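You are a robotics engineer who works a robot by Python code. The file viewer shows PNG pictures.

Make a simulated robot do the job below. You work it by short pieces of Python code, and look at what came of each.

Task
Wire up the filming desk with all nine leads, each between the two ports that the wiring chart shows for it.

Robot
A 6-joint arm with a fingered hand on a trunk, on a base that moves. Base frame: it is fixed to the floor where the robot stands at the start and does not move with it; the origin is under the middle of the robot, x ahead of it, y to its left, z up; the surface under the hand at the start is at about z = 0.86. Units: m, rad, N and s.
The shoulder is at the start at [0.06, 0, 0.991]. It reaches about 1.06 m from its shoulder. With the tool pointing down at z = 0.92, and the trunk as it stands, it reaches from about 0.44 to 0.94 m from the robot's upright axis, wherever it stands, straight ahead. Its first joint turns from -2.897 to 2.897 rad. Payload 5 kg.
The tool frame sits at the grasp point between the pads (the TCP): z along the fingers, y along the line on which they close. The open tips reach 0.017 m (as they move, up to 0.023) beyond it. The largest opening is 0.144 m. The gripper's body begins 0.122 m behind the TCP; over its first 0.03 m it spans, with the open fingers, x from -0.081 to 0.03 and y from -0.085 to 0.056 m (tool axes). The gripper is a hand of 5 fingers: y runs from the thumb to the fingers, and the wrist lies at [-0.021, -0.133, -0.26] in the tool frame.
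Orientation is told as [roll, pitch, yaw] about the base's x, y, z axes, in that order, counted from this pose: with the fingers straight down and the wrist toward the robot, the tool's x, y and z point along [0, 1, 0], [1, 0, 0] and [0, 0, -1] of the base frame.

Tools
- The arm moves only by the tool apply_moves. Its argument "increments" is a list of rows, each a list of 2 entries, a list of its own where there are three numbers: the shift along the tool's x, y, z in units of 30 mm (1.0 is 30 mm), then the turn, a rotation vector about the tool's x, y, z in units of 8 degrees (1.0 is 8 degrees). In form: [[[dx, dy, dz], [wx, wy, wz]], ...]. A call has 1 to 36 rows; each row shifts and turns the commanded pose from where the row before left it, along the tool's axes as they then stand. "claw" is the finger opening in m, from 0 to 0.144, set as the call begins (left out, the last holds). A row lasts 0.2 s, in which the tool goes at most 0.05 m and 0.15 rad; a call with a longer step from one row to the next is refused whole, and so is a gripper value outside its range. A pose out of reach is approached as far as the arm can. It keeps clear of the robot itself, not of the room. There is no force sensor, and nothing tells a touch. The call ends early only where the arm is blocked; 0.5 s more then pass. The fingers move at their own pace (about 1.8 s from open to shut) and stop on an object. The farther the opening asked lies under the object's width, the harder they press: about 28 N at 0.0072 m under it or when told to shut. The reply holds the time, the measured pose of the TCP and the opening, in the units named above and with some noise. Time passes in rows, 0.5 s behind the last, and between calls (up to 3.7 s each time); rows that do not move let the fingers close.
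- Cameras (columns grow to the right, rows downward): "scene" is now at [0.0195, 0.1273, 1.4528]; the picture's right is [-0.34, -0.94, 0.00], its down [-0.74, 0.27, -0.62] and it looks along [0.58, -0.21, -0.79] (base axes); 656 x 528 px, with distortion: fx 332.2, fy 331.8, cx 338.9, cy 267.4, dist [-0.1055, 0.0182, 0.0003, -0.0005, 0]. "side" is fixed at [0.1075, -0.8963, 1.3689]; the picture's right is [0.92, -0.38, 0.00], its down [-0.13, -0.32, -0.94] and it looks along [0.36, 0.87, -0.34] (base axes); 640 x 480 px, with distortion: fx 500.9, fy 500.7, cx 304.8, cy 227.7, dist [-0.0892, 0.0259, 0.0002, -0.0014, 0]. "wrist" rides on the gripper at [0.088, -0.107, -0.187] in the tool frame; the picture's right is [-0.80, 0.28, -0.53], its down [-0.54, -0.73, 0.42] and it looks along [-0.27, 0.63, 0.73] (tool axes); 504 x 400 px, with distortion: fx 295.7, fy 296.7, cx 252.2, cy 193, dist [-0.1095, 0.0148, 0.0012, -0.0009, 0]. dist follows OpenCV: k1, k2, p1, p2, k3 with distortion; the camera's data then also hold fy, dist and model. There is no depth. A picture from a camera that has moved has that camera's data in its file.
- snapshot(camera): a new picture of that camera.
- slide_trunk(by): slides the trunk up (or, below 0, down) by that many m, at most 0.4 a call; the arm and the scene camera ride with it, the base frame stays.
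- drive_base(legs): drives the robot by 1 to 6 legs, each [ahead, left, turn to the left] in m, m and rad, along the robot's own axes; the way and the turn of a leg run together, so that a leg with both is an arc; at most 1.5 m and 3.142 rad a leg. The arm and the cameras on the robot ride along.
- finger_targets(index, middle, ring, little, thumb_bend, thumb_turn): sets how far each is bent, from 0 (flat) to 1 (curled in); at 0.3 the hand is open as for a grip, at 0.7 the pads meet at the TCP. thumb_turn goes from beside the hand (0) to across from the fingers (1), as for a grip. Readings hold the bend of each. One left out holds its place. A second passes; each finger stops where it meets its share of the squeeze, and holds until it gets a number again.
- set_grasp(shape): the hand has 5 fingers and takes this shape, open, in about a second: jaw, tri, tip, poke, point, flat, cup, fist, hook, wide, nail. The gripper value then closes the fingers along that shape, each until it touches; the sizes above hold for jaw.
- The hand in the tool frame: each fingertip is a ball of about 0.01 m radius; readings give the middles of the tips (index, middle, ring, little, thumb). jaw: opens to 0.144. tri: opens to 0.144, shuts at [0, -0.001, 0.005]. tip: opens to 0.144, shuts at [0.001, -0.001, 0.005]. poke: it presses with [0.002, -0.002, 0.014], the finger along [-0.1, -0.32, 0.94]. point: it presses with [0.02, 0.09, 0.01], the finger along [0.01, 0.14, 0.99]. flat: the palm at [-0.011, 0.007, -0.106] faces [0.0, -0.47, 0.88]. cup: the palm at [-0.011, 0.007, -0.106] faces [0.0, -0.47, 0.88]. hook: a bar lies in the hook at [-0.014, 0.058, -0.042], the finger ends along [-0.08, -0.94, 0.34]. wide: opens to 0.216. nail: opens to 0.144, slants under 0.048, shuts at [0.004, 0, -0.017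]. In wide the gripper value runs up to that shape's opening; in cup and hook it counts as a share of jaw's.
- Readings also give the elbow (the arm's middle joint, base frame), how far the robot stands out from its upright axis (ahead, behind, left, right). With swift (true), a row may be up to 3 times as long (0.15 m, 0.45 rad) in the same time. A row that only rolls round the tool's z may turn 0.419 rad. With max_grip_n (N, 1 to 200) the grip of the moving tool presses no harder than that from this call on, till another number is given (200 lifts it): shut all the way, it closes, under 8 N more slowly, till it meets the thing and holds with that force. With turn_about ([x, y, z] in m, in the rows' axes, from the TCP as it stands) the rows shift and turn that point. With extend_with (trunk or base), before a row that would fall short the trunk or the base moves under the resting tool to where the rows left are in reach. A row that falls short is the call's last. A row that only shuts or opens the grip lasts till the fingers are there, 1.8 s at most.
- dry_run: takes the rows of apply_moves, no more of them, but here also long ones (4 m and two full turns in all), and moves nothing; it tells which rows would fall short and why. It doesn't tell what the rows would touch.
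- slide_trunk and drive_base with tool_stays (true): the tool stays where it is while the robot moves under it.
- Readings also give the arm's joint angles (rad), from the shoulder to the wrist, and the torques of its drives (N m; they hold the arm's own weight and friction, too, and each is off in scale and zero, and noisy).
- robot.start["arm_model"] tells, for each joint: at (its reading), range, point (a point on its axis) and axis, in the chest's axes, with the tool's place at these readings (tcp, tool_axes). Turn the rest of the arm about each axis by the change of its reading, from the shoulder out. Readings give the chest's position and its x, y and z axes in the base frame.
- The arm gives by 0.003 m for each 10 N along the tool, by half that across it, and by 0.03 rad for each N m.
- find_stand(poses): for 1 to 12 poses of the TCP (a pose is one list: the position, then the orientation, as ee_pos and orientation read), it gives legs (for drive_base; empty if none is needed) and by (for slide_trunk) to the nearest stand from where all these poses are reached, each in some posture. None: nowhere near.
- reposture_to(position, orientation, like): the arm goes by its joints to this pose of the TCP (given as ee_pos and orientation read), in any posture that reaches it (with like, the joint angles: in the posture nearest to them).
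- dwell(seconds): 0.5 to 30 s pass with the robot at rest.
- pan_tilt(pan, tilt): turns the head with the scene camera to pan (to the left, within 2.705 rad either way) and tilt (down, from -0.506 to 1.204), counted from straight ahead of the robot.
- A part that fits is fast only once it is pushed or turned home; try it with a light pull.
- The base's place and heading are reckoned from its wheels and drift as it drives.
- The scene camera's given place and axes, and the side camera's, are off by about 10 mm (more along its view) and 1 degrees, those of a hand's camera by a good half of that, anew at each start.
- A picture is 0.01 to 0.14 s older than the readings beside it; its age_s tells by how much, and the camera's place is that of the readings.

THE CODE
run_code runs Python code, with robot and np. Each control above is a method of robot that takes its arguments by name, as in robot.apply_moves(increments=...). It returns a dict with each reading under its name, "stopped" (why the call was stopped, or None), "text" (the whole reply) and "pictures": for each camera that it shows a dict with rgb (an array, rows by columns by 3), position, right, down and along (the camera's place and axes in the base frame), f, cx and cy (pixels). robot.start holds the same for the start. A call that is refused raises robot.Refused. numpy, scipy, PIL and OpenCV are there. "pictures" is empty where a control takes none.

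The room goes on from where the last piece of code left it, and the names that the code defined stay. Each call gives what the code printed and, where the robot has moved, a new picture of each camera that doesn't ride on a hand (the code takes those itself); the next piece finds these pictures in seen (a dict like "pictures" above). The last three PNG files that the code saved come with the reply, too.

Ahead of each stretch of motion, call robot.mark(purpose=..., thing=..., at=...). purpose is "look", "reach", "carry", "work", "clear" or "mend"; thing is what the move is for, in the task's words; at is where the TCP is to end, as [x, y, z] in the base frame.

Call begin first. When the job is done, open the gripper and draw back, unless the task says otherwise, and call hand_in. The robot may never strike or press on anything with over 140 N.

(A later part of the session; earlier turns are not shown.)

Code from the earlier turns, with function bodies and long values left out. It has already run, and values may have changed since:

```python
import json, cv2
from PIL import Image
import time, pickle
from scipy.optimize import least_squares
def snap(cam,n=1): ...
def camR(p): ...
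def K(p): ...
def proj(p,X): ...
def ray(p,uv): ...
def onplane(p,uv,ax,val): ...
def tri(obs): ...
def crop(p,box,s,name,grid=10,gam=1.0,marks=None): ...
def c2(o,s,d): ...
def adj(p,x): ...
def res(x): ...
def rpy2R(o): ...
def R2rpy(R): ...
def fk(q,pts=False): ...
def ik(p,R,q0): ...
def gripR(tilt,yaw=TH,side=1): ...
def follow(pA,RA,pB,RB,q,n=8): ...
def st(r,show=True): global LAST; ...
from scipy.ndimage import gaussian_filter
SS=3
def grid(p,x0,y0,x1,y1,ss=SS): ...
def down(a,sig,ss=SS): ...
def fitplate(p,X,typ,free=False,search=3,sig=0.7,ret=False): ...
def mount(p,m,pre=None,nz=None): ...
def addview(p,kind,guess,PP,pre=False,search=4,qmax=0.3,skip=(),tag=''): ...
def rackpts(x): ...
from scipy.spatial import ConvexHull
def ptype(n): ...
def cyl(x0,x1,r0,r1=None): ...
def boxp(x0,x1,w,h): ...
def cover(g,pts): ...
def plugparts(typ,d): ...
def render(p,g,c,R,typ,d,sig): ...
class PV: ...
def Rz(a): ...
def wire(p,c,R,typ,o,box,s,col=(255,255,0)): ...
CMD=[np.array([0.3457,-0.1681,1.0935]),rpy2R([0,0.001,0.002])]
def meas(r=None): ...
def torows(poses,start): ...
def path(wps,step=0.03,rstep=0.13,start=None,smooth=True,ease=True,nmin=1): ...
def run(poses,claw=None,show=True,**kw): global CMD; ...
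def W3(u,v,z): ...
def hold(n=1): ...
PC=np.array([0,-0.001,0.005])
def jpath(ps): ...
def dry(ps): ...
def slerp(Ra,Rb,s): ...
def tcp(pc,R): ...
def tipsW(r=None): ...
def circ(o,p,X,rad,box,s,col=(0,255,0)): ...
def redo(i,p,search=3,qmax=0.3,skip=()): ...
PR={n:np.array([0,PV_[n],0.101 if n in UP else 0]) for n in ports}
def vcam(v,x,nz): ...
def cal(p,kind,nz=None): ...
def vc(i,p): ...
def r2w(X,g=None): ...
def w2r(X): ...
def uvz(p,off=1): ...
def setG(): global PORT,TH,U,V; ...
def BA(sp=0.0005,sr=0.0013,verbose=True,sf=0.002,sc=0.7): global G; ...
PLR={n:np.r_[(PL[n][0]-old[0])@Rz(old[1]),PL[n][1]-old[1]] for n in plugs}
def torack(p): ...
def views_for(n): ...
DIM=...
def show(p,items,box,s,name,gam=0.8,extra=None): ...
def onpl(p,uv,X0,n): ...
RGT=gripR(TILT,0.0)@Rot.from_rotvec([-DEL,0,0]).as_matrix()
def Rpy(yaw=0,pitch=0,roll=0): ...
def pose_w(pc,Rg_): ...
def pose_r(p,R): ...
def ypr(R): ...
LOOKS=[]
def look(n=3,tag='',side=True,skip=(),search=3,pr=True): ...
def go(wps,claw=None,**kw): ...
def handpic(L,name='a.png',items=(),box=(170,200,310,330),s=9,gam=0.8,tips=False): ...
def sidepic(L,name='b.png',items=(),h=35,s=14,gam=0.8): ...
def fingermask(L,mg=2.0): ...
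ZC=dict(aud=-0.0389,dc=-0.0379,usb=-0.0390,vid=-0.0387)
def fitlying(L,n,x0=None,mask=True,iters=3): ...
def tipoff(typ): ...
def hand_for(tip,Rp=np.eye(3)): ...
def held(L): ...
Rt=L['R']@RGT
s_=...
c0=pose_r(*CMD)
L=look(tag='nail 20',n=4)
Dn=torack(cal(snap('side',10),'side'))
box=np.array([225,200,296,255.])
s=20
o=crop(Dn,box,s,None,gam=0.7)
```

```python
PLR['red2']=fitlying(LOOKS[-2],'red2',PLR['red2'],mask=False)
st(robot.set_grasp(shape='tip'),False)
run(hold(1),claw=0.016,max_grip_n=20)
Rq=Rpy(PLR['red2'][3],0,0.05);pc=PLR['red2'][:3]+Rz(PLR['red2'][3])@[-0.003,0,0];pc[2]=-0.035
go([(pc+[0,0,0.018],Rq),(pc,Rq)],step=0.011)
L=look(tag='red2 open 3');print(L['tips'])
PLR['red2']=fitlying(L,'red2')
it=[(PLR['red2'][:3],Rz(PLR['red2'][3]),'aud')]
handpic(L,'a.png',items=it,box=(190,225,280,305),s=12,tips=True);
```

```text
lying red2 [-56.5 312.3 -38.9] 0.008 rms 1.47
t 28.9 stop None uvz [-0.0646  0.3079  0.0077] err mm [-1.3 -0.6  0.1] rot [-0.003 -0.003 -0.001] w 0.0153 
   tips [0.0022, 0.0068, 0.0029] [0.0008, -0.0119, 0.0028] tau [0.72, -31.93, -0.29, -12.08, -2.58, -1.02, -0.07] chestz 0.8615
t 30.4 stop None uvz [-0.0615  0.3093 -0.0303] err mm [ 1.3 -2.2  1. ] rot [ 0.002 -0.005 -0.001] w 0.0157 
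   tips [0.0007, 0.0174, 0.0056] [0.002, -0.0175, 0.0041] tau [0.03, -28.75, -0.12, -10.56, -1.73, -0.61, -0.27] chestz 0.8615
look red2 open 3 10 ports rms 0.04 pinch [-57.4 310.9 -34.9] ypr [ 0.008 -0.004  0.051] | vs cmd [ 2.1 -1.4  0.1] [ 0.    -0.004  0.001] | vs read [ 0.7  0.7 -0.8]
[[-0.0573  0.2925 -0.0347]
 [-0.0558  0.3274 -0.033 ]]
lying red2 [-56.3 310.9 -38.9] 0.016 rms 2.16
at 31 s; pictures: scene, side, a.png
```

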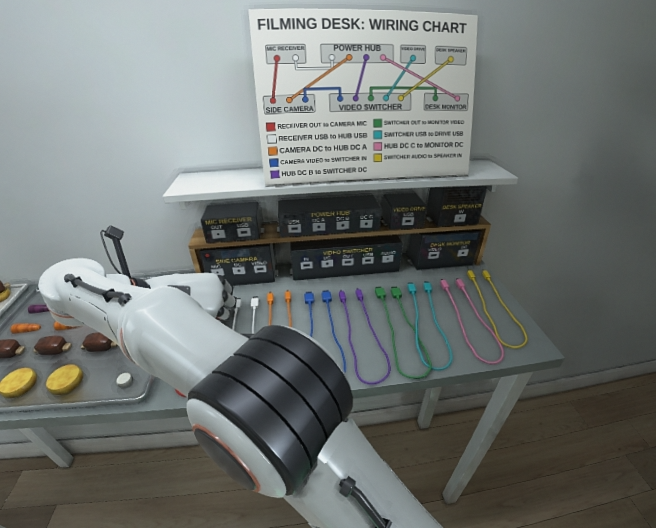

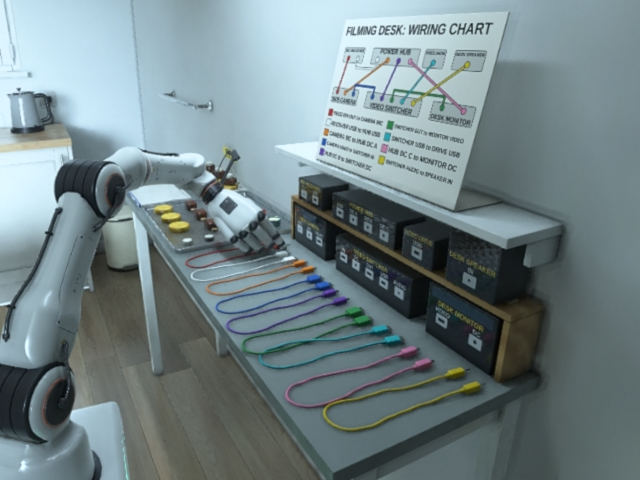

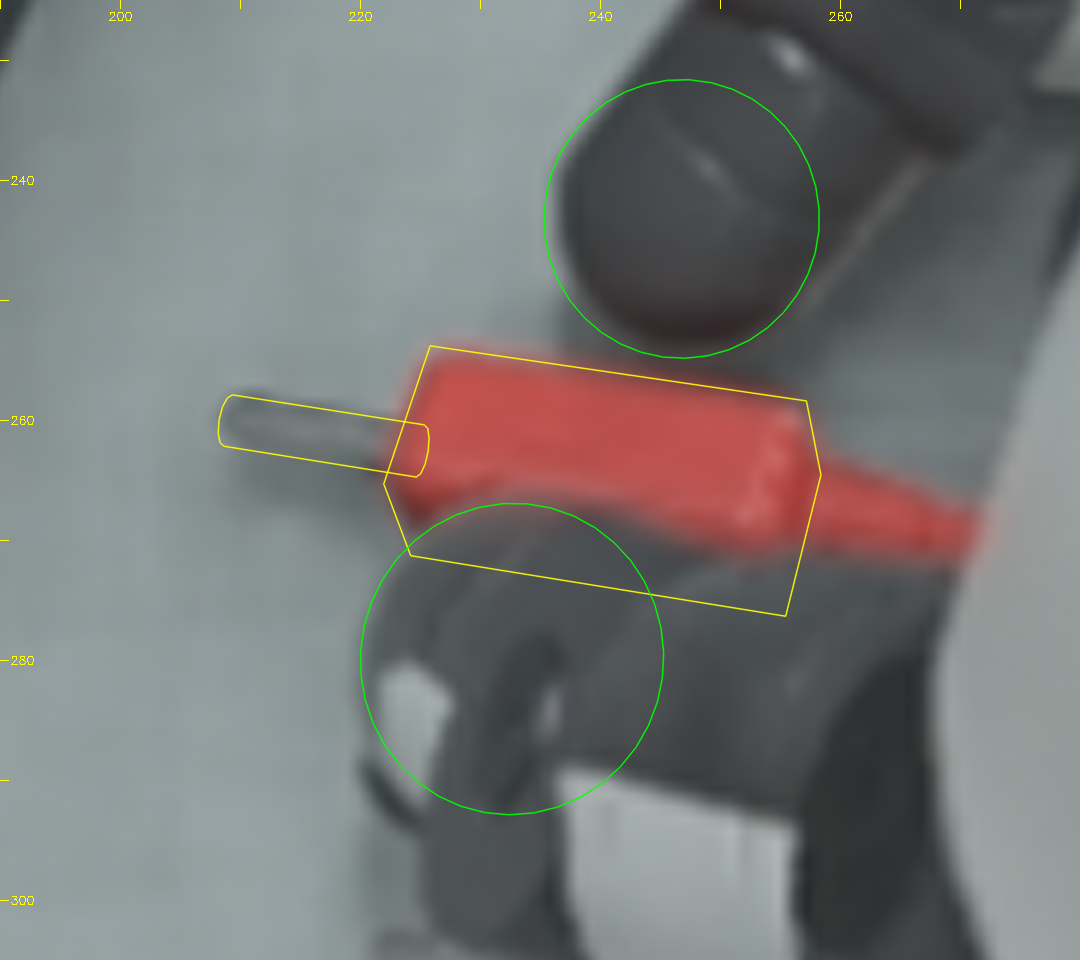

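```python
def tile(L,items=(),box=(195,232,275,298),s=6.2,txt=''):
    o=handpic(L,None,items=items,box=box,s=s,tips=True,gam=0.7);cv2.putText(o,txt or L['tag'],(30,45),0,0.6,(255,255,255),1);return o
def tdist(): t=np.array(LAST['fingertips']);return np.linalg.norm(t[0]-t[4])
T=[]
run(hold(1),claw=0.0,max_grip_n=8)
L=look(tag='shut8');print(L['tips'],tdist());T.append(tile(L,it))
run(hold(2))
L=look(tag='shut8 later');print(L['tips'],tdist());T.append(tile(L,it))
PLR['red2']=fitlying(L,'red2')
HELD=dict(n='red2',c=L['R'].T@(PLR['red2'][:3]-L['pc']),R=L['R'].T@Rz(PLR['red2'][3]));print(HELD['c'],ypr(HELD['R']))
c0=pose_r(*CMD)
go([(c0[0]+[0,0,0.008],c0[1])],step=0.004)
L=look(tag='lift8');print(L['tips'],tdist());T.append(tile(L,[held(L)]))
Image.fromarray(np.hstack(T)).save('a.png')
```

```text
t 31.9 stop None uvz [-0.0623  0.3114 -0.0298] err mm [ 0.4 -0.1  1.5] rot [ 0.002 -0.005 -0.   ] w 0.0087 
   tips [0.0021, 0.0111, 0.0055] [0.0023, -0.0154, 0.0042] tau [1.6, -28.29, 0.04, -10.63, -1.95, -0.24, -0.25] chestz 0.8615
look shut8 10 ports rms 0.036 pinch [-58.2 312.9 -34.3] ypr [ 0.009 -0.004  0.051] | vs cmd [1.2 0.6 0.7] [ 0.001 -0.004  0.002] | vs read [ 0.8  0.7 -0.8]
[[-0.0568  0.3008 -0.0332]
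 [-0.0564  0.3273 -0.0323]] 0.026532621430985674
t 32.6 stop None uvz [-0.0623  0.3114 -0.0298] err mm [ 0.4 -0.1  1.5] rot [ 0.002 -0.005 -0.   ] w 0.0087 
   tips [0.0021, 0.0111, 0.0055] [0.0023, -0.0154, 0.0042] tau [1.54, -28.62, -0.27, -10.14, -1.92, -0.34, -0.2] chestz 0.8615
look shut8 later 10 ports rms 0.034 pinch [-58.2 312.9 -34.3] ypr [ 0.009 -0.004  0.052] | vs cmd [1.2 0.6 0.7] [ 0.001 -0.004  0.002] | vs read [ 0.8  0.7 -0.8]
[[-0.0568  0.3007 -0.0332]
 [-0.0564  0.3272 -0.0323]] 0.026532621430985674
lying red2 [-56.  313.2 -38.9] -0.012 rms 1.59
[ 0.0022  0.0001 -0.0046] [-0.0213  0.0033 -0.0516]
t 33.6 stop None uvz [-0.0633  0.3101 -0.023 ] err mm [-0.5 -1.4  0.3] rot [-0.002  0.    -0.002] w 0.0065 
   tips [0.0007, 0.0124, 0.0056] [0.0004, -0.0168, 0.0041] tau [0.66, -30.55, -0.28, -12.37, -2.69, -0.75, 0.01] chestz 0.8614
look lift8 11 ports rms 0.054 pinch [-59.8 310.3 -26.9] ypr [0.006 0.001 0.048] | vs cmd [-0.3 -2.   0.1] [-0.002  0.001 -0.002] | vs read [ 0.2 -0.7 -0.1]
[[-0.0595  0.2968 -0.0267]
 [-0.0594  0.3261 -0.0261]] 0.029240041039642877
at 34 s; pictures: scene, side, a.png
```

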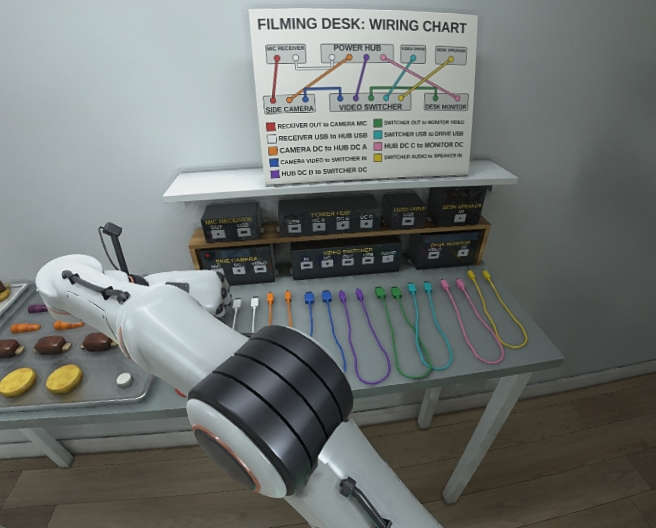

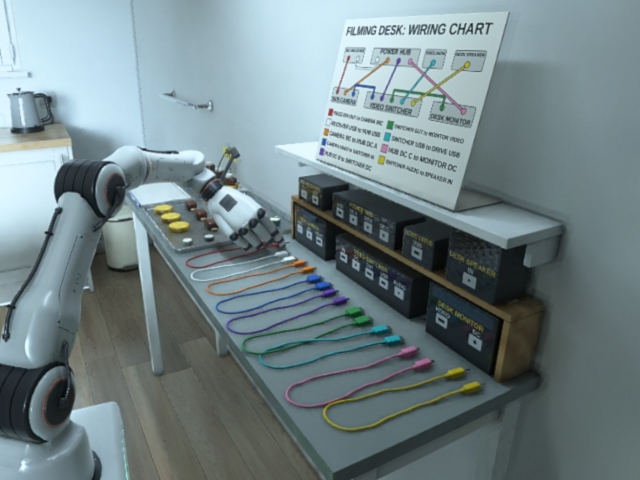

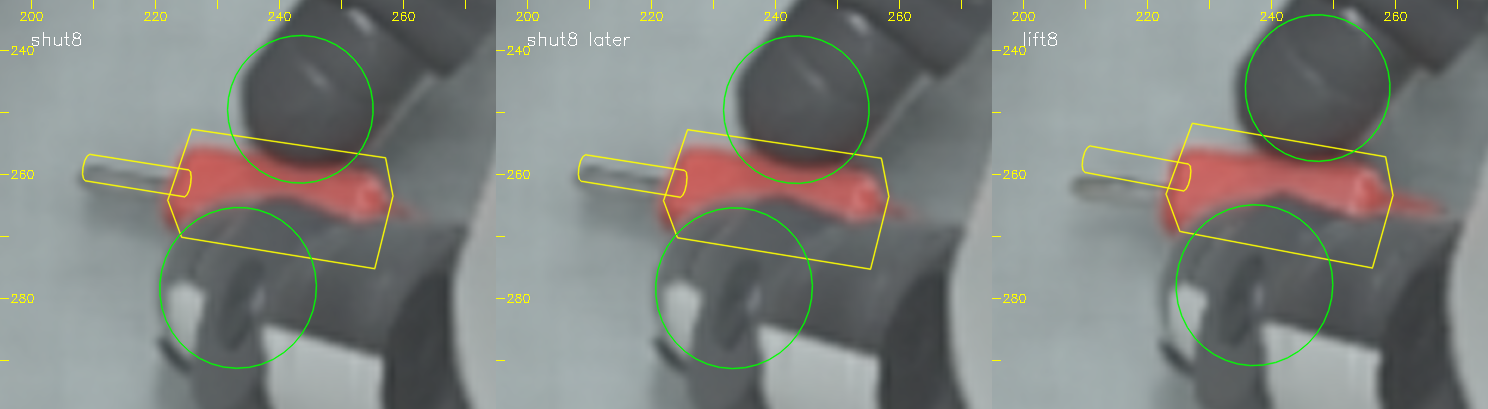

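```python
_d=np.array([[x,y,z] for x in(0,.4,1) for y in(0,.4,1) for z in(0,.4,1) if max(x,y,z)==1]);_d/=np.linalg.norm(_d,axis=1,keepdims=True)
_sg=np.array([[x,y,z] for x in(-1,1) for y in(-1,1) for z in(-1,1)])
def rbox(L,W,H,r): return (_sg[:,None,:]*(np.array([L/2-r,W/2-r,H/2-r])+r*_d[None])).reshape(-1,3)
def cover(g,pts):
    try: eq=ConvexHull(pts).equations
    except Exception: return np.zeros(g.shape[:2])
    out=np.zeros(g.shape[:2]);lo_=pts.min(0)-1;hi_=pts.max(0)+1
    xs=g[0,:,0];ys=g[:,0,1];i0,i1=np.searchsorted(xs,[lo_[0],hi_[0]]);j0,j1=np.searchsorted(ys,[lo_[1],hi_[1]])
    if i1>i0 and j1>j0: out[j0:j1,i0:i1]=np.clip(0.5-(g[j0:j1,i0:i1]@eq[:,:2].T+eq[:,2]).max(-1)*SS,0,1)
    return out
def parts(typ,d):
    L,W,H,tl,tw,th,rl,rr,rad=d
    if typ=='aud': T=np.r_[cyl(L/2,L/2+tl-0.0012,tw/2),cyl(L/2+tl-0.0004,L/2+tl,tw*0.37,tw*0.15)]
    elif typ=='dc': T=cyl(L/2,L/2+tl,tw/2)
    else: T=boxp(L/2,L/2+tl,tw,th)
    return rbox(L,W,H,rad),T,cyl(-L/2-rl,-L/2,rr*0.72,rr),cyl(-L/2-rl-0.012,-L/2-rl,0.0021)
def render2(p,g,c,R,typ,d):
    Br,T,Rl,Cb=parts(typ,d);pr=lambda X:proj(p,c+X@R.T)
    body=cover(g,pr(Br));rel=np.maximum(cover(g,pr(Rl)),cover(g,pr(Cb)));tip=cover(g,pr(T))*(1-body)
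    e=(p['position']-c)@R;e/=np.linalg.norm(e);k=d[8]*0.3;B=boxp(-d[0]/2+k,d[0]/2-k,d[1]-2*k,d[2]-2*k);b=pr(B);fs=[]
    for ax in range(3):
        fs.append(gaussian_filter(cover(g,b[B[:,ax]*np.sign(e[ax])>0]),0.6*SS,mode='nearest'))
    fs[2]=fs[2]+1e-6;tot=sum(fs);fs=[f/tot*body*(1-rel) for f in fs]
    if typ in('aud','dc'): t2=cover(g,pr(T*[1,.45,.45]))*(1-body)
    else: t2=cover(g,pr(T[T[:,2]>0]))*(1-body)
    return fs+[rel,tip,t2],np.maximum(body,rel)
class PV:
    def __init__(s,p,c,R,typ,m=4,excl=None,white=False,sig=0.55,sigc=0.85,bgimg=None,wl=1.0):
        s.p=p;s.typ=typ;s.sig=sig;s.sigc=sigc;s.white=white;s.wl=wl;d=DIM[typ];B,T,Rl,Cb=parts(typ,d)
        uv=proj(p,c+np.r_[B,T,Rl]@R.T);x0,y0=np.floor(uv.min(0)-m-2).astype(int);x1,y1=np.ceil(uv.max(0)+m+3).astype(int)
        H,W=p['rgb'].shape[:2];s.ok=x0>=-3 and y0>=-3 and x1<=W+3 and y1<=H+3
        if not s.ok: return
        x0=max(x0,0);y0=max(y0,0);x1=min(x1,W);y1=min(y1,H);s.box=(x0,y0,x1,y1)
        s.g=grid(p,x0,y0,x1,y1);s.im=p['rgb'][y0:y1,x0:x1].astype(float);Gp=s.g[1::SS,1::SS];s.G=Gp
        ds=[]
        for X in(np.r_[B,Rl],T):
            eq=ConvexHull(proj(p,c+X@R.T)).equations;ds.append((Gp@eq[:,:2].T+eq[:,2]).max(-1))
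        dist=np.minimum(*ds);s.m=dist<m
        if excl is not None: s.m&=~excl(Gp)
        if s.m.sum()<25: s.ok=False;return
        px=s.im[s.m];bg=np.median(s.im[(dist>m-1.5)&(dist<m+2)],0);bg/=np.linalg.norm(bg)
        ch=px-np.outer(px@bg,bg);h=ch[np.argsort(-np.linalg.norm(ch,axis=1))[:max(5,len(ch)//8)]].mean(0);h/=np.linalg.norm(h)
        s.ch=px@h;s.lum=px@np.array([.3,.59,.11]);xy=(Gp[s.m]-Gp[s.m].mean(0))/10;s.bg=np.c_[np.ones(len(xy)),xy];s.xy=xy
        if bgimg is not None: s.bg=np.c_[s.bg,np.stack([down(b,sig)[s.m] for b in bgimg(s.g)],1)]
    def res(s,c,R,d=None,keep=False):
        d=DIM[s.typ] if d is None else d
        Ls,sil=render2(s.p,s.g,c,R,s.typ,d);A=np.stack([down(l,s.sig)[s.m] for l in Ls],1);out=1-A[:,:5].sum(1)
        Ac=np.stack([down(l,s.sigc)[s.m] for l in Ls[:4]],1);sh=down(sil,2.0)[s.m]*out
        f=lambda A,y:A@np.linalg.solve(A.T@A+1e-3*np.eye(A.shape[1]),A.T@y)-y
        rl=f(np.c_[A,A[:,:3].sum(1)[:,None]*s.xy,s.bg*out[:,None],sh],s.lum);rc=f(np.c_[Ac,Ac[:,:3].sum(1)[:,None]*s.xy,np.ones(len(A))],s.ch)
        if keep: s.rl,s.rc=rl,rc
        return np.r_[s.wl*rl/(4 if s.white else 5),rc/(50 if s.white else 5)]
def wire(p,c,R,typ,o,box,s,col=(255,255,0)):
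    B,T,Rl,Cb=parts(typ,DIM[typ])
    for X in(B,T):
        uv=(proj(p,c+X@R.T)-box[:2])*s;h=ConvexHull(uv).vertices;cv2.polylines(o,[np.round(uv[h]*16).astype(np.int32)],True,col,1,cv2.LINE_AA,4)
for k in DIM: DIM[k]=list(DIM[k][:8])+[0.002]
def handmask(L):
    fm=fingermask(L);ci,ct=proj(L['cam'],L['tips'])
    def f(Gp):
        x,y=Gp[...,0],Gp[...,1]
        m=np.hypot(x-ct[0]-2.5,y-ct[1])<18
        m|=(x>ct[0]-8)&(y>ct[1]-16)&(y<ct[1]+24+0.35*(x-ct[0]))
        a=(x-ci[0])*0.62-(y-ci[1]+2)*0.78;b=(x-ci[0])*0.78+(y-ci[1]+2)*0.62
        m|=np.hypot(x-ci[0]-0.5,y-ci[1]+2)<13.5;m|=(a>0)&(b>-14-0.12*a);m|=(x>262+np.maximum(0,245-y)*0.6)&(y>160)&(y<330)
        return m
    return f
t0=time.time()
print([l['tag'] for l in LOOKS])
for n in ('red1','or1','or2','bl1','wh2'):
    typ=ptype(n);d0=np.array(DIM[typ]);x=np.r_[PLR[n],d0[:4],d0[6:9]]
    for it_ in range(2):
        vs=[v for v in views_for(n)]+[PV(LOOKS[j]['cam'],PLR[n][:3],Rz(PLR[n][3]),typ,m=3,excl=handmask(LOOKS[j]),white=n[:2]=='wh') for j in(0,2,8)]
        vs=[v for v in vs if v.ok]
        def f(x):
            d=d0.copy();d[:4]=x[4:8];d[6:9]=x[8:11];return np.concatenate([v.res(x[:3],Rz(x[3]),d) for v in vs])
        s=least_squares(f,x,x_scale=[.001]*3+[.05]+[.001]*7,max_nfev=7,loss='soft_l1');x=s.x;PLR[n]=x[:4]
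    print(n,len(vs),s.x[:4],(s.x[4:]*1000).round(2),'bottom',round(s.x[2]-s.x[6]/2,4),round(np.sqrt(np.mean(s.fun**2)),2),round(time.time()-t0))
```

```text
['red2 open', 'red2 shut', 'red2 lifted', 'red2 lifted again', 'red2 down', 'red2 released', 'red2 open low', 'red2 shut5', 'red2 carried', 'nail 20', 'nail 20', 'red2 open 3', 'shut8', 'shut8 later', 'lift8']
red1 7 [-0.0763  0.3391 -0.0391 -0.147 ] [28.16 12.63 10.19 13.32  7.52  3.93  3.22] bottom -0.0442 1.85 24
or1 8 [-0.0666  0.189  -0.0378  0.0284] [27.63 13.49 10.05  8.63  7.74  3.76  1.76] bottom -0.0428 1.73 36
or2 9 [-0.0657  0.149  -0.0377  0.0307] [26.86 12.71  9.01  9.09  7.82  3.77 -0.  ] bottom -0.0422 1.71 52
bl1 9 [-0.0776  0.101  -0.0384  0.0107] [22.62 15.83  3.62 11.05  9.31  3.87 -2.57] bottom -0.0402 2.0 69
wh2 7 [-0.0773  0.2233 -0.0388 -0.0032] [27.6  16.76  7.22  8.4   8.67  3.23 -0.  ] bottom -0.0424 1.59 77
at 34 s; pictures: none, as the robot has not moved
```

```python
t0=time.time();EST={}
for n in ('red1','or1','or2','bl1','bl2','wh2','te1'):
    typ=ptype(n);d0=np.array(DIM[typ]);d0[8]=0.0025 if typ=='aud' else 0.002;x=np.r_[PLR[n],d0[:4]+[.001,.001,.001,0],d0[6:8]]
    for it_ in range(2):
        vs=[v for v in views_for(n)]+[PV(LOOKS[j]['cam'],PLR[n][:3],Rz(PLR[n][3]),typ,m=3,excl=handmask(LOOKS[j]),white=n[:2]=='wh') for j in(0,2,8)]
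        vs=[v for v in vs if v.ok]
        def f(x):
            d=d0.copy();d[:4]=x[4:8];d[6:8]=x[8:10];return np.concatenate([v.res(x[:3],Rz(x[3]),d) for v in vs])
        s=least_squares(f,x,x_scale=[.001]*3+[.05]+[.001]*6,max_nfev=7,loss='soft_l1');x=s.x;PLR[n]=x[:4]
    EST[n]=s.x
    print(n,len(vs),s.x[:4],(s.x[4:]*1000).round(2),'bottom',round(s.x[2]-s.x[6]/2,4),round(np.sqrt(np.mean(s.fun**2)),2),round(time.time()-t0))
```

```text
red1 7 [-0.0763  0.3391 -0.0391 -0.1467] [27.65 12.25  9.96 13.57  7.78  3.95] bottom -0.0441 1.86 24
or1 8 [-0.0666  0.189  -0.0378  0.0283] [27.78 13.63 10.2   8.57  7.66  3.75] bottom -0.0429 1.73 37
or2 9 [-0.0657  0.1491 -0.0377  0.0319] [27.69 13.73 10.25  8.67  7.49  3.72] bottom -0.0428 1.71 53
bl1 9 [-0.0771  0.101  -0.0386  0.0111] [27.5  21.75  9.74  8.23  7.37  3.85] bottom -0.0435 2.04 69
bl2 9 [-0.077   0.0611 -0.039   0.0099] [27.23 21.79 11.06  8.41  6.87  4.05] bottom -0.0445 2.06 86
wh2 7 [-0.0775  0.2233 -0.0388 -0.004 ] [28.61 17.82  8.35  8.03  7.05  3.37] bottom -0.0429 1.62 101
te1 8 [-0.0762 -0.1417 -0.0387 -0.1264] [28.6  18.67  9.35  7.73  6.51  3.92] bottom -0.0434 1.94 115
at 34 s; pictures: none, as the robot has not moved
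```

```python
DIM=dict(aud=[0.0277,0.0122,0.0102,0.0136,0.0035,0.0035,0.0078,0.0039,0.0025],dc=[0.0277,0.0137,0.0105,0.0086,0.0055,0.0055,0.0076,0.0038,0.002],usb=[0.0283,0.018,0.0088,0.008,0.012,0.0045,0.007,0.0036,0.002],vid=[0.0275,0.0217,0.0104,0.0084,0.014,0.004,0.0072,0.0039,0.002])
ZC=dict(aud=-0.0389,dc=-0.0378,usb=-0.0389,vid=-0.0387)
def fitheld(L,c0,R0_,typ,white=False,sp=(0.004,0.0012,0.003),sr=(0.15,0.12,0.6),iters=3,pr=True,views=None,x0=None):
    x=np.zeros(6) if x0 is None else np.array(x0,float)
    pose=lambda x:(c0+x[:3],Rpy(*x[3:])@R0_ if False else R0_@Rpy(*x[3:]))
    for it_ in range(iters):
        c,R=pose(x);vs=[PV(L['cam'],c,R,typ,m=3.5,excl=fingermask(L,1.5),white=white)]+([] if views is None else views(c,R))
        f=lambda x:np.r_[np.concatenate([v.res(*pose(x)) for v in vs if v.ok])*0.25,x/np.r_[sp,sr]]
        s=least_squares(f,x,x_scale=[.001]*3+[.05]*3,max_nfev=10,loss='soft_l1');x=s.x
    c,R=pose(x);sd=np.sqrt(np.diag(np.linalg.inv(s.jac.T@s.jac)))
    if pr: print('held c',(c*1000).round(1),'ypr',ypr(R).round(3),'tip',((c+R@tipoff(typ))*1000).round(1),'d',(x[:3]*1000).round(1),'cost',round(s.cost,1),'sd',(sd*[1e3,1e3,1e3,1,1,1]).round(2))
    return c,R,s.cost
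T=[]
for j in(-4,-2,-1):
    Lj=LOOKS[j];c,R,typ=held(Lj)
    if j==-4: c=np.array([-0.0563,0.3109,-0.0389]);R=np.eye(3)
    best=min([fitheld(Lj,c,R,'aud',x0=[0,0,0,0,0,r0]) for r0 in(-0.5,0,0.5)],key=lambda a:a[2])
    T.append(handpic(Lj,None,items=[(best[0],best[1],'aud')],box=(200,245,275,280),s=12,gam=0.7))
Image.fromarray(np.vstack(T)).save('a.png')
sidepic(LOOKS[-1],'b.png',items=[(best[0],best[1],'aud')],h=24,s=22);
```

```text
held c [-56.1 310.5 -39.4] ypr [0.016 0.006 0.124] tip [-28.7 310.9 -39.6] d [ 0.2 -0.4 -0.5] cost 153.9 sd [0.53 0.84 1.47 0.02 0.03 0.05]
held c [-56.1 310.5 -39.5] ypr [0.016 0.005 0.125] tip [-28.6 310.9 -39.6] d [ 0.2 -0.4 -0.6] cost 153.9 sd [0.53 0.84 1.48 0.02 0.03 0.05]
held c [-56.1 310.5 -39.5] ypr [0.016 0.005 0.125] tip [-28.6 310.9 -39.6] d [ 0.2 -0.4 -0.6] cost 153.9 sd [0.53 0.84 1.48 0.02 0.03 0.05]
held c [-55.8 312.6 -39.6] ypr [-0.001  0.012  0.115] tip [-28.4 312.6 -39.9] d [ 0.2 -0.6 -0.7] cost 48.1 sd [0.61 0.94 1.67 0.02 0.03 0.06]
held c [-55.8 312.6 -39.6] ypr [-0.002  0.012  0.113] tip [-28.4 312.6 -39.9] d [ 0.2 -0.6 -0.7] cost 48.1 sd [0.61 0.94 1.67 0.02 0.03 0.06]
held c [-55.8 312.6 -39.6] ypr [-0.002  0.012  0.113] tip [-28.4 312.6 -39.9] d [ 0.2 -0.6 -0.7] cost 48.1 sd [0.6  0.93 1.65 0.02 0.03 0.06]
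held c [-57.2 310.8 -31.4] ypr [ 0.002  0.013 -0.498] tip [-29.7 310.9 -31.8] d [0.4 0.2 0. ] cost 202.3 sd [0.56 0.86 1.54 0.03 0.05 0.03]
held c [-57.4 310.2 -30.6] ypr [0.055 0.052 0.311] tip [-30.  311.7 -32. ] d [ 0.2 -0.4  0.9] cost 225.0 sd [0.59 0.92 1.65 0.02 0.04 0.03]
held c [-57.4 310.3 -30.5] ypr [0.048 0.059 0.32 ] tip [-30.1 311.6 -32.1] d [ 0.2 -0.3  1. ] cost 224.8 sd [0.58 0.91 1.63 0.02 0.04 0.02]
at 34 s; pictures: a.png, b.png
```

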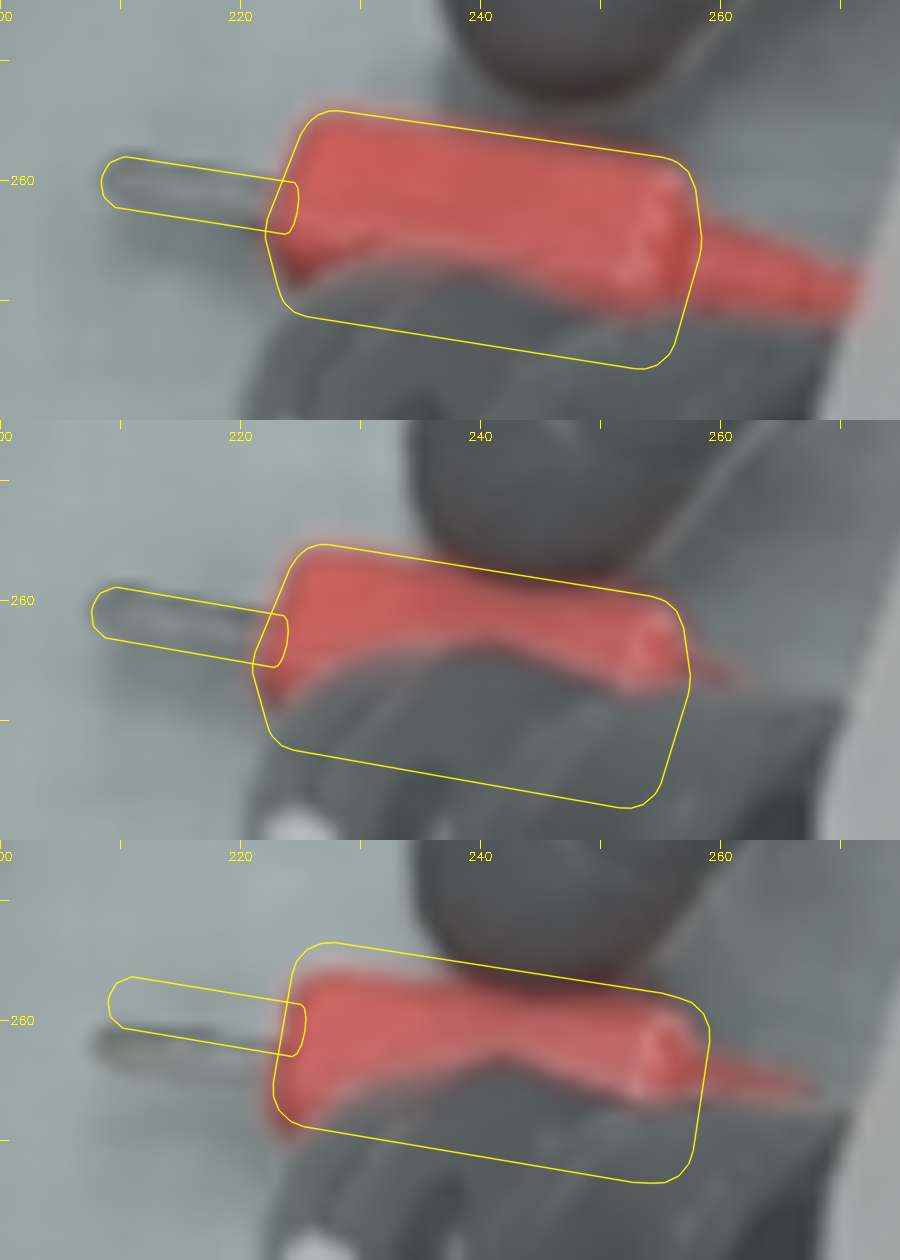

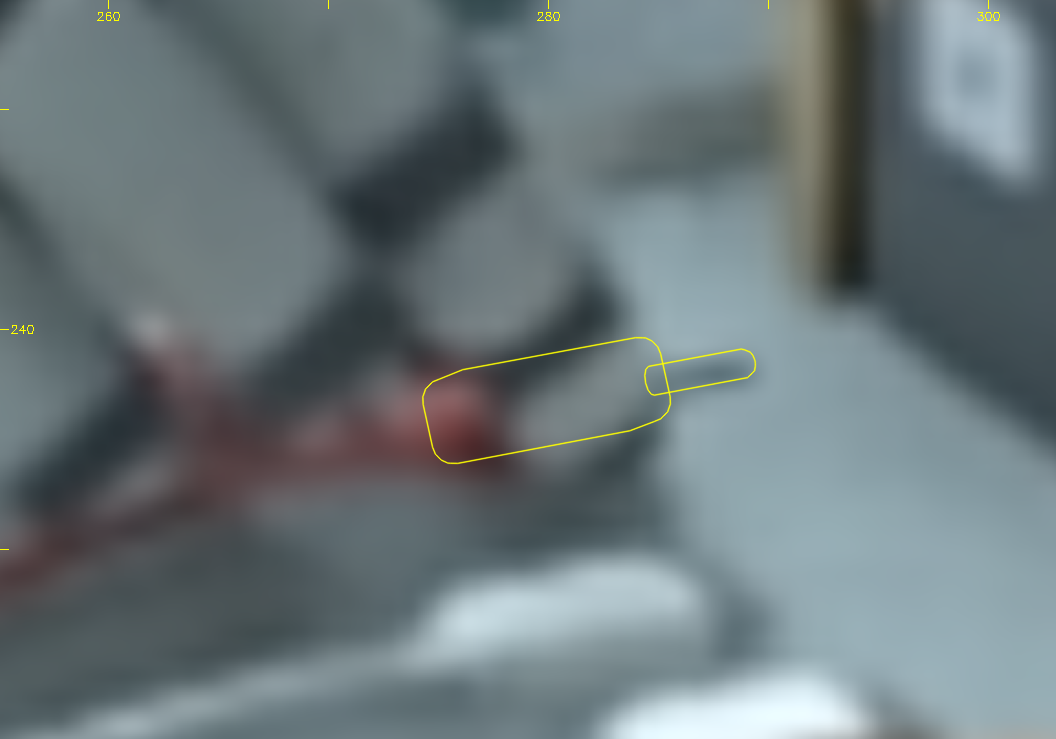

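```python
def lm(f,x,h,n=12,k=1.0,npri=0):
    x=np.array(x,float);h=np.array(h,float);lam=1e-3
    def cost(r):
        m=len(r)-npri;return np.sum(k*k*(np.sqrt(1+(r[:m]/k)**2)-1))+0.5*np.sum(r[m:]**2)
    r=f(x);c=cost(r)
    for i in range(n):
        J=np.stack([f(x+np.eye(len(x))[j]*h[j])-r for j in range(len(x))],1);w=1/np.sqrt(1+(r/k)**2)
        if npri: w[-npri:]=1
        Hh=J.T@(J*w[:,None]);g=J.T@(r*w);ok=False
        for t in range(6):
            d=-np.linalg.solve(Hh+lam*np.diag(np.diag(Hh))+1e-9*np.eye(len(x)),g);d*=min(1,15/abs(d).max())
            r2=f(x+d*h);c2=cost(r2)
            if c2<c: ok=True;lam/=5;break
            lam=lam*8+1e-3
        if not ok: break
        x=x+d*h;dc=c-c2;r,c=r2,c2
        if dc<2e-4*c+1e-3: break
    return x,c,np.sqrt(np.diag(np.linalg.inv(Hh+1e-9*np.eye(len(x)))))*h,r
def fitheld(L,c0,R0_,typ,white=False,sp=(0.004,0.0012,0.003),sr=(0.15,0.12,0.6),iters=3,pr=True,views=None,x0=None,mg=1.0):
    x=np.zeros(6) if x0 is None else np.array(x0,float)
    pose=lambda x:(c0+x[:3],R0_@Rpy(*x[3:]))
    for it_ in range(iters):
        c,R=pose(x);vs=[PV(L['cam'],c,R,typ,m=4,excl=fingermask(L,mg),white=white)]+([] if views is None else views(c,R))
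        f=lambda x:np.r_[np.concatenate([v.res(*pose(x)) for v in vs if v.ok])*0.3,x/np.r_[sp,sr]]
        x,cst,sd,r=lm(f,x,[1e-4]*3+[5e-3,5e-3,1.5e-2],npri=6,k=0.6)
    c,R=pose(x);fitheld.vs=vs
    if pr: print('held c',(c*1000).round(1),'ypr',ypr(R).round(3),'tip',((c+R@tipoff(typ))*1000).round(1),'d',(x[:3]*1000).round(1),'cost',round(cst,1),len(r),'sd',(sd*[1e3,1e3,1e3,1,1,1]).round(2))
    return c,R,cst
T=[]
for j in(-4,-2,-1):
    Lj=LOOKS[j];c,R,typ=held(Lj)
    if j==-4: c=np.array([-0.0563,0.3109,-0.0389]);R=np.eye(3)
    best=min([fitheld(Lj,c,R,'aud',x0=[0,0.001,0,0.05,0,r0]) for r0 in(-0.4,0.1)],key=lambda a:a[2])
    o=handpic(Lj,None,items=[(best[0],best[1],'aud')],box=(200,245,275,280),s=12,gam=0.7)
    v=fitheld.vs[0]
    for q in v.G[v.m]: cv2.circle(o,(int((q[0]-200)*12),int((q[1]-245)*12)),1,(0,255,255),-1)
    T.append(o)
Image.fromarray(np.vstack(T)).save('a.png')
```

```text
held c [-59.  315.1 -31.5] ypr [-0.014  0.04   0.104] tip [-31.6 314.7 -32.6] d [-2.7  4.2  7.4] cost 194.5 1454 sd [0.26 0.4  0.71 0.01 0.02 0.04]
held c [-58.6 314.5 -32.5] ypr [-0.017  0.047  0.102] tip [-31.2 314.  -33.8] d [-2.3  3.6  6.4] cost 190.9 1452 sd [0.26 0.4  0.71 0.02 0.03 0.04]
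held c [-57.3 314.9 -35.5] ypr [-0.014  0.026  0.134] tip [-29.9 314.5 -36.2] d [-1.3  1.7  3.4] cost 88.6 1098 sd [0.26 0.41 0.73 0.01 0.03 0.04]
held c [-57.3 314.9 -35.5] ypr [-0.014  0.027  0.134] tip [-29.9 314.5 -36.2] d [-1.3  1.7  3.4] cost 87.6 1090 sd [0.26 0.41 0.73 0.01 0.03 0.04]
held c [-58.7 315.1 -27.9] ypr [0.046 0.018 0.027] tip [-31.3 316.3 -28.4] d [-1.1  4.5  3.6] cost 189.7 1286 sd [0.27 0.42 0.74 0.02 0.03 0.04]
held c [-58.2 314.3 -29.2] ypr [0.051 0.011 0.042] tip [-30.8 315.7 -29.5] d [-0.6  3.7  2.3] cost 185.9 1284 sd [0.27 0.42 0.75 0.02 0.03 0.04]
at 34 s; pictures: a.png
```

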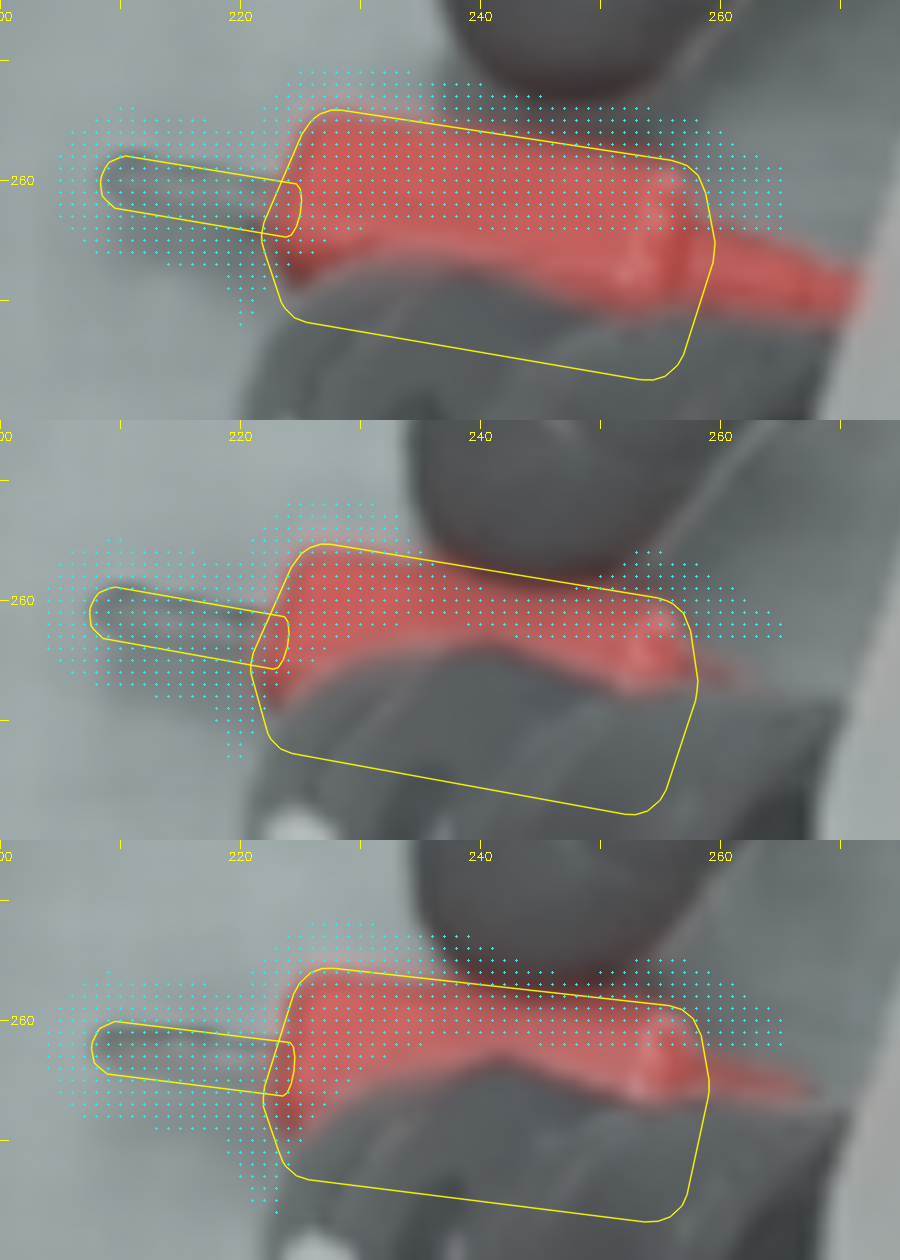

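```python
L=LOOKS[-1];c,R,typ=held(L);c=c+[-0.0002,0.0006,-0.0012];R=Rpy(0.045,0.01,0)
HELD.update(c=L['R'].T@(c-L['pc']),R=L['R'].T@R);print(HELD['c'],ypr(HELD['R']))
pc,Rh=hand_for(PR['C_MIC']+[-0.008,0,0])
robot.mark(purpose='carry',thing='red lead, first plug to the camera MIC port',at=pose_w(pc,Rh)[0].tolist())
c0=pose_r(*CMD)
go([(pc+[-0.012,0,0],Rh),(pc,Rh)],step=0.010)
L=look(tag='red2 pre',n=5);print(L['tips'],tdist())
handpic(L,items=[held(L)],box=(180,230,275,290),s=14);sidepic(L,items=[held(L)],h=26,s=20);
```

```text
[ 0.002   0.0006 -0.0058] [ 0.0382  0.0109 -0.0481]
t 35.2 stop None uvz [-0.0393  0.3075  0.009 ] err mm [ 1.6 -1.  -0.5] rot [-0.004 -0.001 -0.003] w 0.0059 
   tips [0.0007, 0.0124, 0.0056] [0.001, -0.0161, 0.0041] tau [0.59, -32.64, -0.28, -12.1, -2.63, -1.22, 0.05] chestz 0.8615
look red2 pre 11 ports rms 0.061 pinch [-34.9 308.6   5.7] ypr [-0.038 -0.009  0.046] | vs cmd [ 2.6 -0.6 -0.1] [ 0.001 -0.    -0.003] | vs read [1.  0.5 0.4]
[[-0.0352  0.2952  0.0059]
 [-0.0334  0.3236  0.0068]] 0.028541023107099713
at 35 s; pictures: scene, side, a.png, b.png
```

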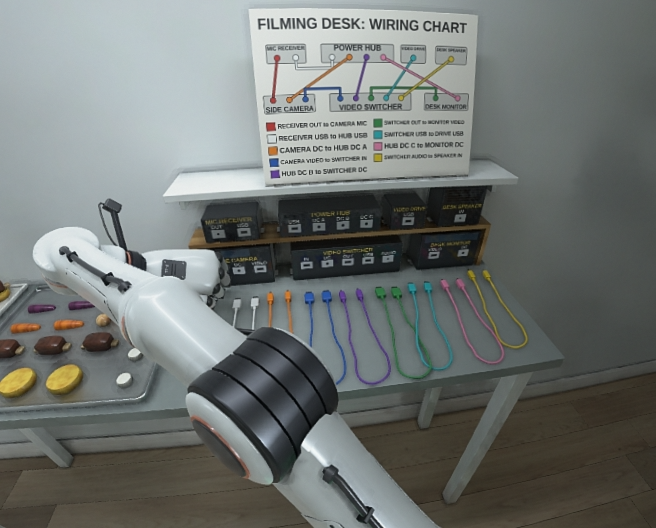

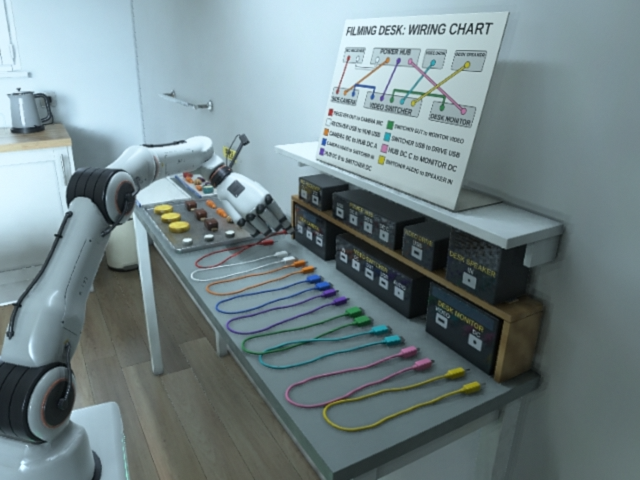

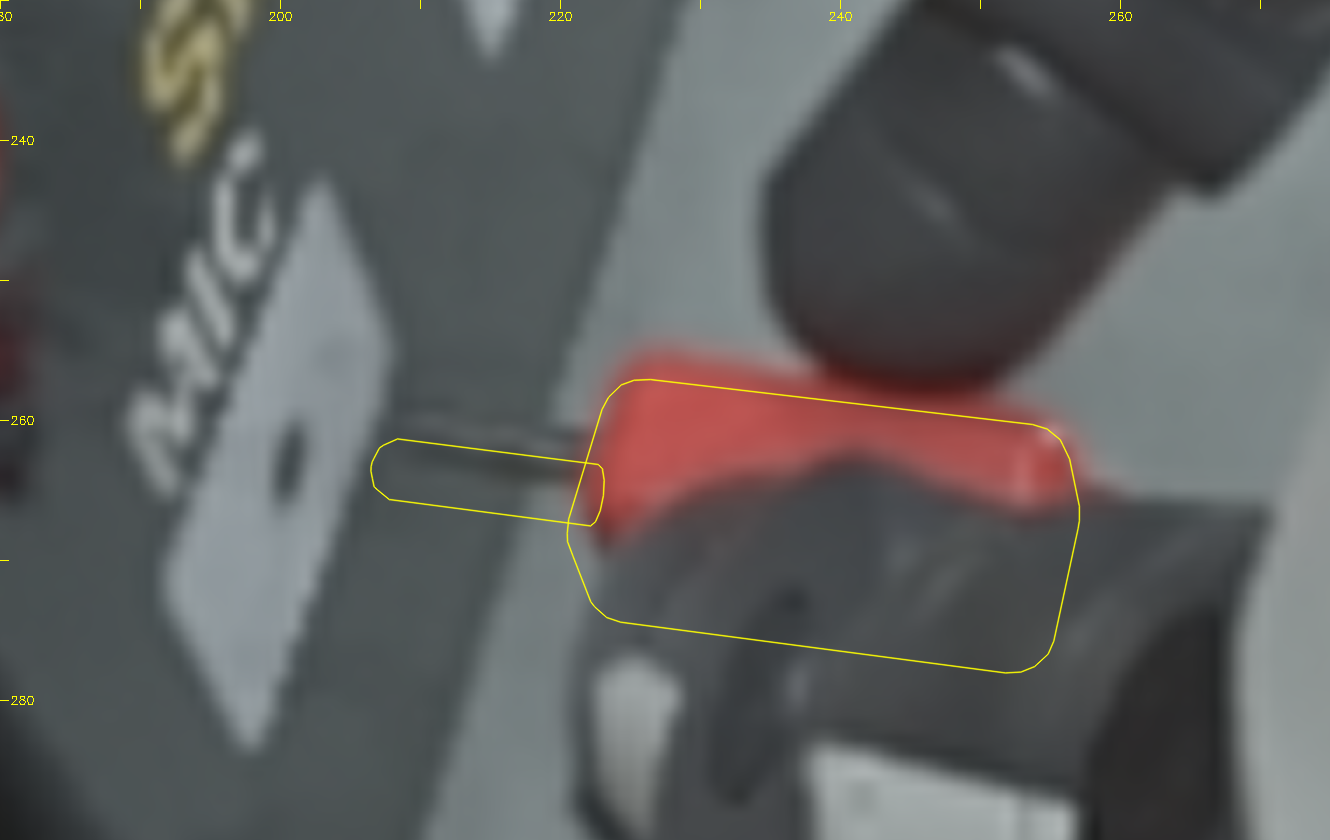

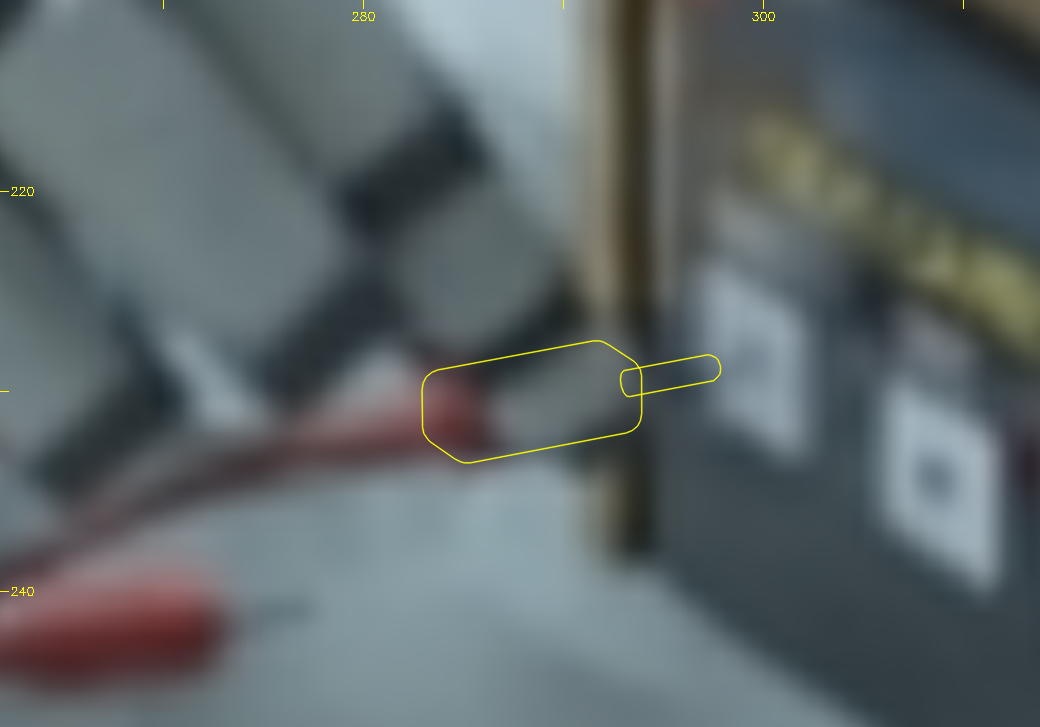

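```python
def sidemask(L,mg=0.6):
    p=L['side'];Rt=L['R']@RGT;ti=L['tips'][0];f_=p['f']/np.linalg.norm(ti-p['position'])
    pts=[ti,ti+Rt@[0,0.018,-0.015],ti+Rt@[0.003,0.03,-0.045]];uv=proj(p,pts)
    def f(Gp):
        m=np.zeros(Gp.shape[:2],bool)
        for a,b in zip(uv[:-1],uv[1:]):
            t=np.clip(((Gp-a)@(b-a))/((b-a)@(b-a)),0,1);m|=np.linalg.norm(Gp-a-t[...,None]*(b-a),axis=-1)<0.0102*f_+mg
        return m
    return f
def fitpose(L,c0,R0_,typ,d0,white=False,sp=(0.0008,0.0008,0.0012),sr=(0.02,0.12,0.08),sd_=(0.0002,0.0002,0.0002),side=True,iters=3,x0=None,wl=0.5,ws=1.0,pr=True,ex=None):
    x=np.zeros(9) if x0 is None else np.array(x0,float);piv=np.array([-0.002,0,0.004])
    def pose(x):
        R=R0_@Rpy(*x[3:6]);d=np.array(d0);d[:3]+=x[6:9];return c0+R0_@piv-R@piv+x[:3],R,d
    for it_ in range(iters):
        c,R,d=pose(x);fm=fingermask(L,1.0);vs=[PV(L['cam'],c,R,typ,m=4,excl=fm if ex is None else (lambda g:fm(g)|ex(g)),white=white,wl=1 if white else wl)];w=[0.2]
        if side: vs.append(PV(L['side'],c,R,typ,m=2.5,excl=sidemask(L),white=white,sig=0.65,sigc=0.95,wl=1 if white else 0.15));w.append(0.3*ws)
        f=lambda x:np.r_[np.concatenate([v.res(*pose(x))*k for v,k in zip(vs,w) if v.ok]),x/np.r_[sp,sr,sd_]]
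        x,cst,sd,r=lm(f,x,[1e-4]*3+[4e-3,4e-3,1.5e-2]+[1e-4]*3,npri=9,k=0.5)
    c,R,d=pose(x);fitpose.vs=vs;tip=c+R@[d[0]/2+d[3],0,0]
    if pr: print('fit c',(c*1000).round(1),'ypr',ypr(R).round(3),'TIP',(tip*1000).round(1),'d',(x[:3]*1000).round(1),x[3:6].round(3),(x[6:]*1000).round(1),'cost',round(cst,1),'sd',(sd[:6]*[1e3,1e3,1e3,1,1,1]).round(2))
    return dict(c=c,R=R,d=d,tip=tip,x=x,vs=vs)
def dots(o,v,box,s):
    if v.ok:
        for q in v.G[v.m]: cv2.circle(o,(int((q[0]-box[0])*s),int((q[1]-box[1])*s)),1,(0,255,255),-1)
def fitpic(L,F,typ,name='a.png',port=None):
    it=[(F['c'],F['R'],typ)];box=(185,235,275,285);o1=handpic(L,None,items=it,box=box,s=14,gam=0.7)
    c=proj(L['side'],F['c'])[0];h=0.06*500/np.linalg.norm(F['c']-L['side']['position']);b2=(c[0]-h,c[1]-h*0.45,c[0]+h,c[1]+h*0.45);s2=1260/(2*h)
    o2=show(L['side'],it,b2,s2,None,0.7)
    if len(F['vs'])>1: dots(o2,F['vs'][1],b2,s2)
    if port is not None:
        for o,p,b,s in((o1,L['cam'],box,14),(o2,L['side'],b2,s2)):
            uv=(proj(p,[PR[port],PR[port]+[F['tip'][0],0,0]])-b[:2])*s;cv2.line(o,tuple(uv[0].round().astype(int)),tuple(uv[1].round().astype(int)),(0,255,0),1,cv2.LINE_AA)
    w=min(o1.shape[1],o2.shape[1]);Image.fromarray(np.vstack([o1[:,:w],o2[:,:w]])).save(name)
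def calib_shut(L,n):
    typ=ptype(n);c=np.r_[PLR[n][:2],ZC[typ]]
    F=fitpose(L,c,Rz(PLR[n][3]),typ,DIM[typ],white=n[:2]=='wh',sp=(0.004,0.004,0.00005),sr=(0.1,0.002,0.03),sd_=(0.001,0.0007,0.0002),side=False)
    HELD.clear();HELD.update(n=n,c=L['R'].T@(F['c']-L['pc']),R=L['R'].T@F['R'],d=F['d']);HELD['c0']=HELD['c'];HELD['R0']=HELD['R'];print('in hand',(HELD['c']*1000).round(1),ypr(HELD['R']).round(3));return F
def refit(L,**kw):
    n=HELD['n'];F=fitpose(L,L['pc']+L['R']@HELD['c0'],L['R']@HELD['R0'],ptype(n),HELD['d'],white=n[:2]=='wh',**kw)
    HELD.update(c=L['R'].T@(F['c']-L['pc']),R=L['R'].T@F['R']);return F
PLR['red2']=np.array([-0.0558,0.3126,-0.0389,0.0])
F=calib_shut(LOOKS[-3],'red2')
F=refit(LOOKS[-2],side=False);F=refit(LOOKS[-2])
F=refit(LOOKS[-1],side=False);F=refit(LOOKS[-1]);fitpic(LOOKS[-1],F,'aud',port='C_MIC')
```

```text
fit c [-56.  312.9 -38.9] ypr [0.009 0.    0.005] TIP [-28.7 313.1 -38.9] d [-0.2  0.2  0. ] [0.009 0.    0.005] [-0.4 -0.2  0. ] cost 18.2 sd [0.2  0.26 0.05 0.01 0.   0.03]
in hand [ 2.3 -0.3 -4.6] [-0.001  0.004 -0.047]
fit c [-56.9 311.2 -31. ] ypr [ 0.007 -0.113  0.115] TIP [-29.8 311.4 -27.9] d [0.2 0.6 0.2] [ 0.001 -0.118  0.114] [-0. -0. -0.] cost 68.3 sd [0.35 0.47 0.81 0.02 0.04 0.04]
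fit c [-57.  311.3 -30.7] ypr [ 0.002 -0.085  0.124] TIP [-29.9 311.4 -28.4] d [0.2 0.6 0.5] [-0.003 -0.09   0.123] [-0.  -0.1 -0. ] cost 71.9 sd [0.31 0.35 0.51 0.02 0.03 0.04]
fit c [-33.3 308.8   1.6] ypr [-0.046  0.025 -0.006] TIP [ -6.1 307.5   0.9] d [-0.5  0.4  0.5] [-0.007  0.03  -0.006] [-0.1  0.  -0. ] cost 41.7 sd [0.28 0.46 0.75 0.02 0.03 0.06]
fit c [-33.1 308.4   0.9] ypr [-0.036 -0.001 -0.013] TIP [ -5.9 307.4   0.9] d [-0.5 -0.  -0.2] [ 0.003  0.004 -0.012] [-0.  0.  0.] cost 46.2 sd [0.26 0.35 0.49 0.01 0.02 0.06]
at 35 s; pictures: a.png
```

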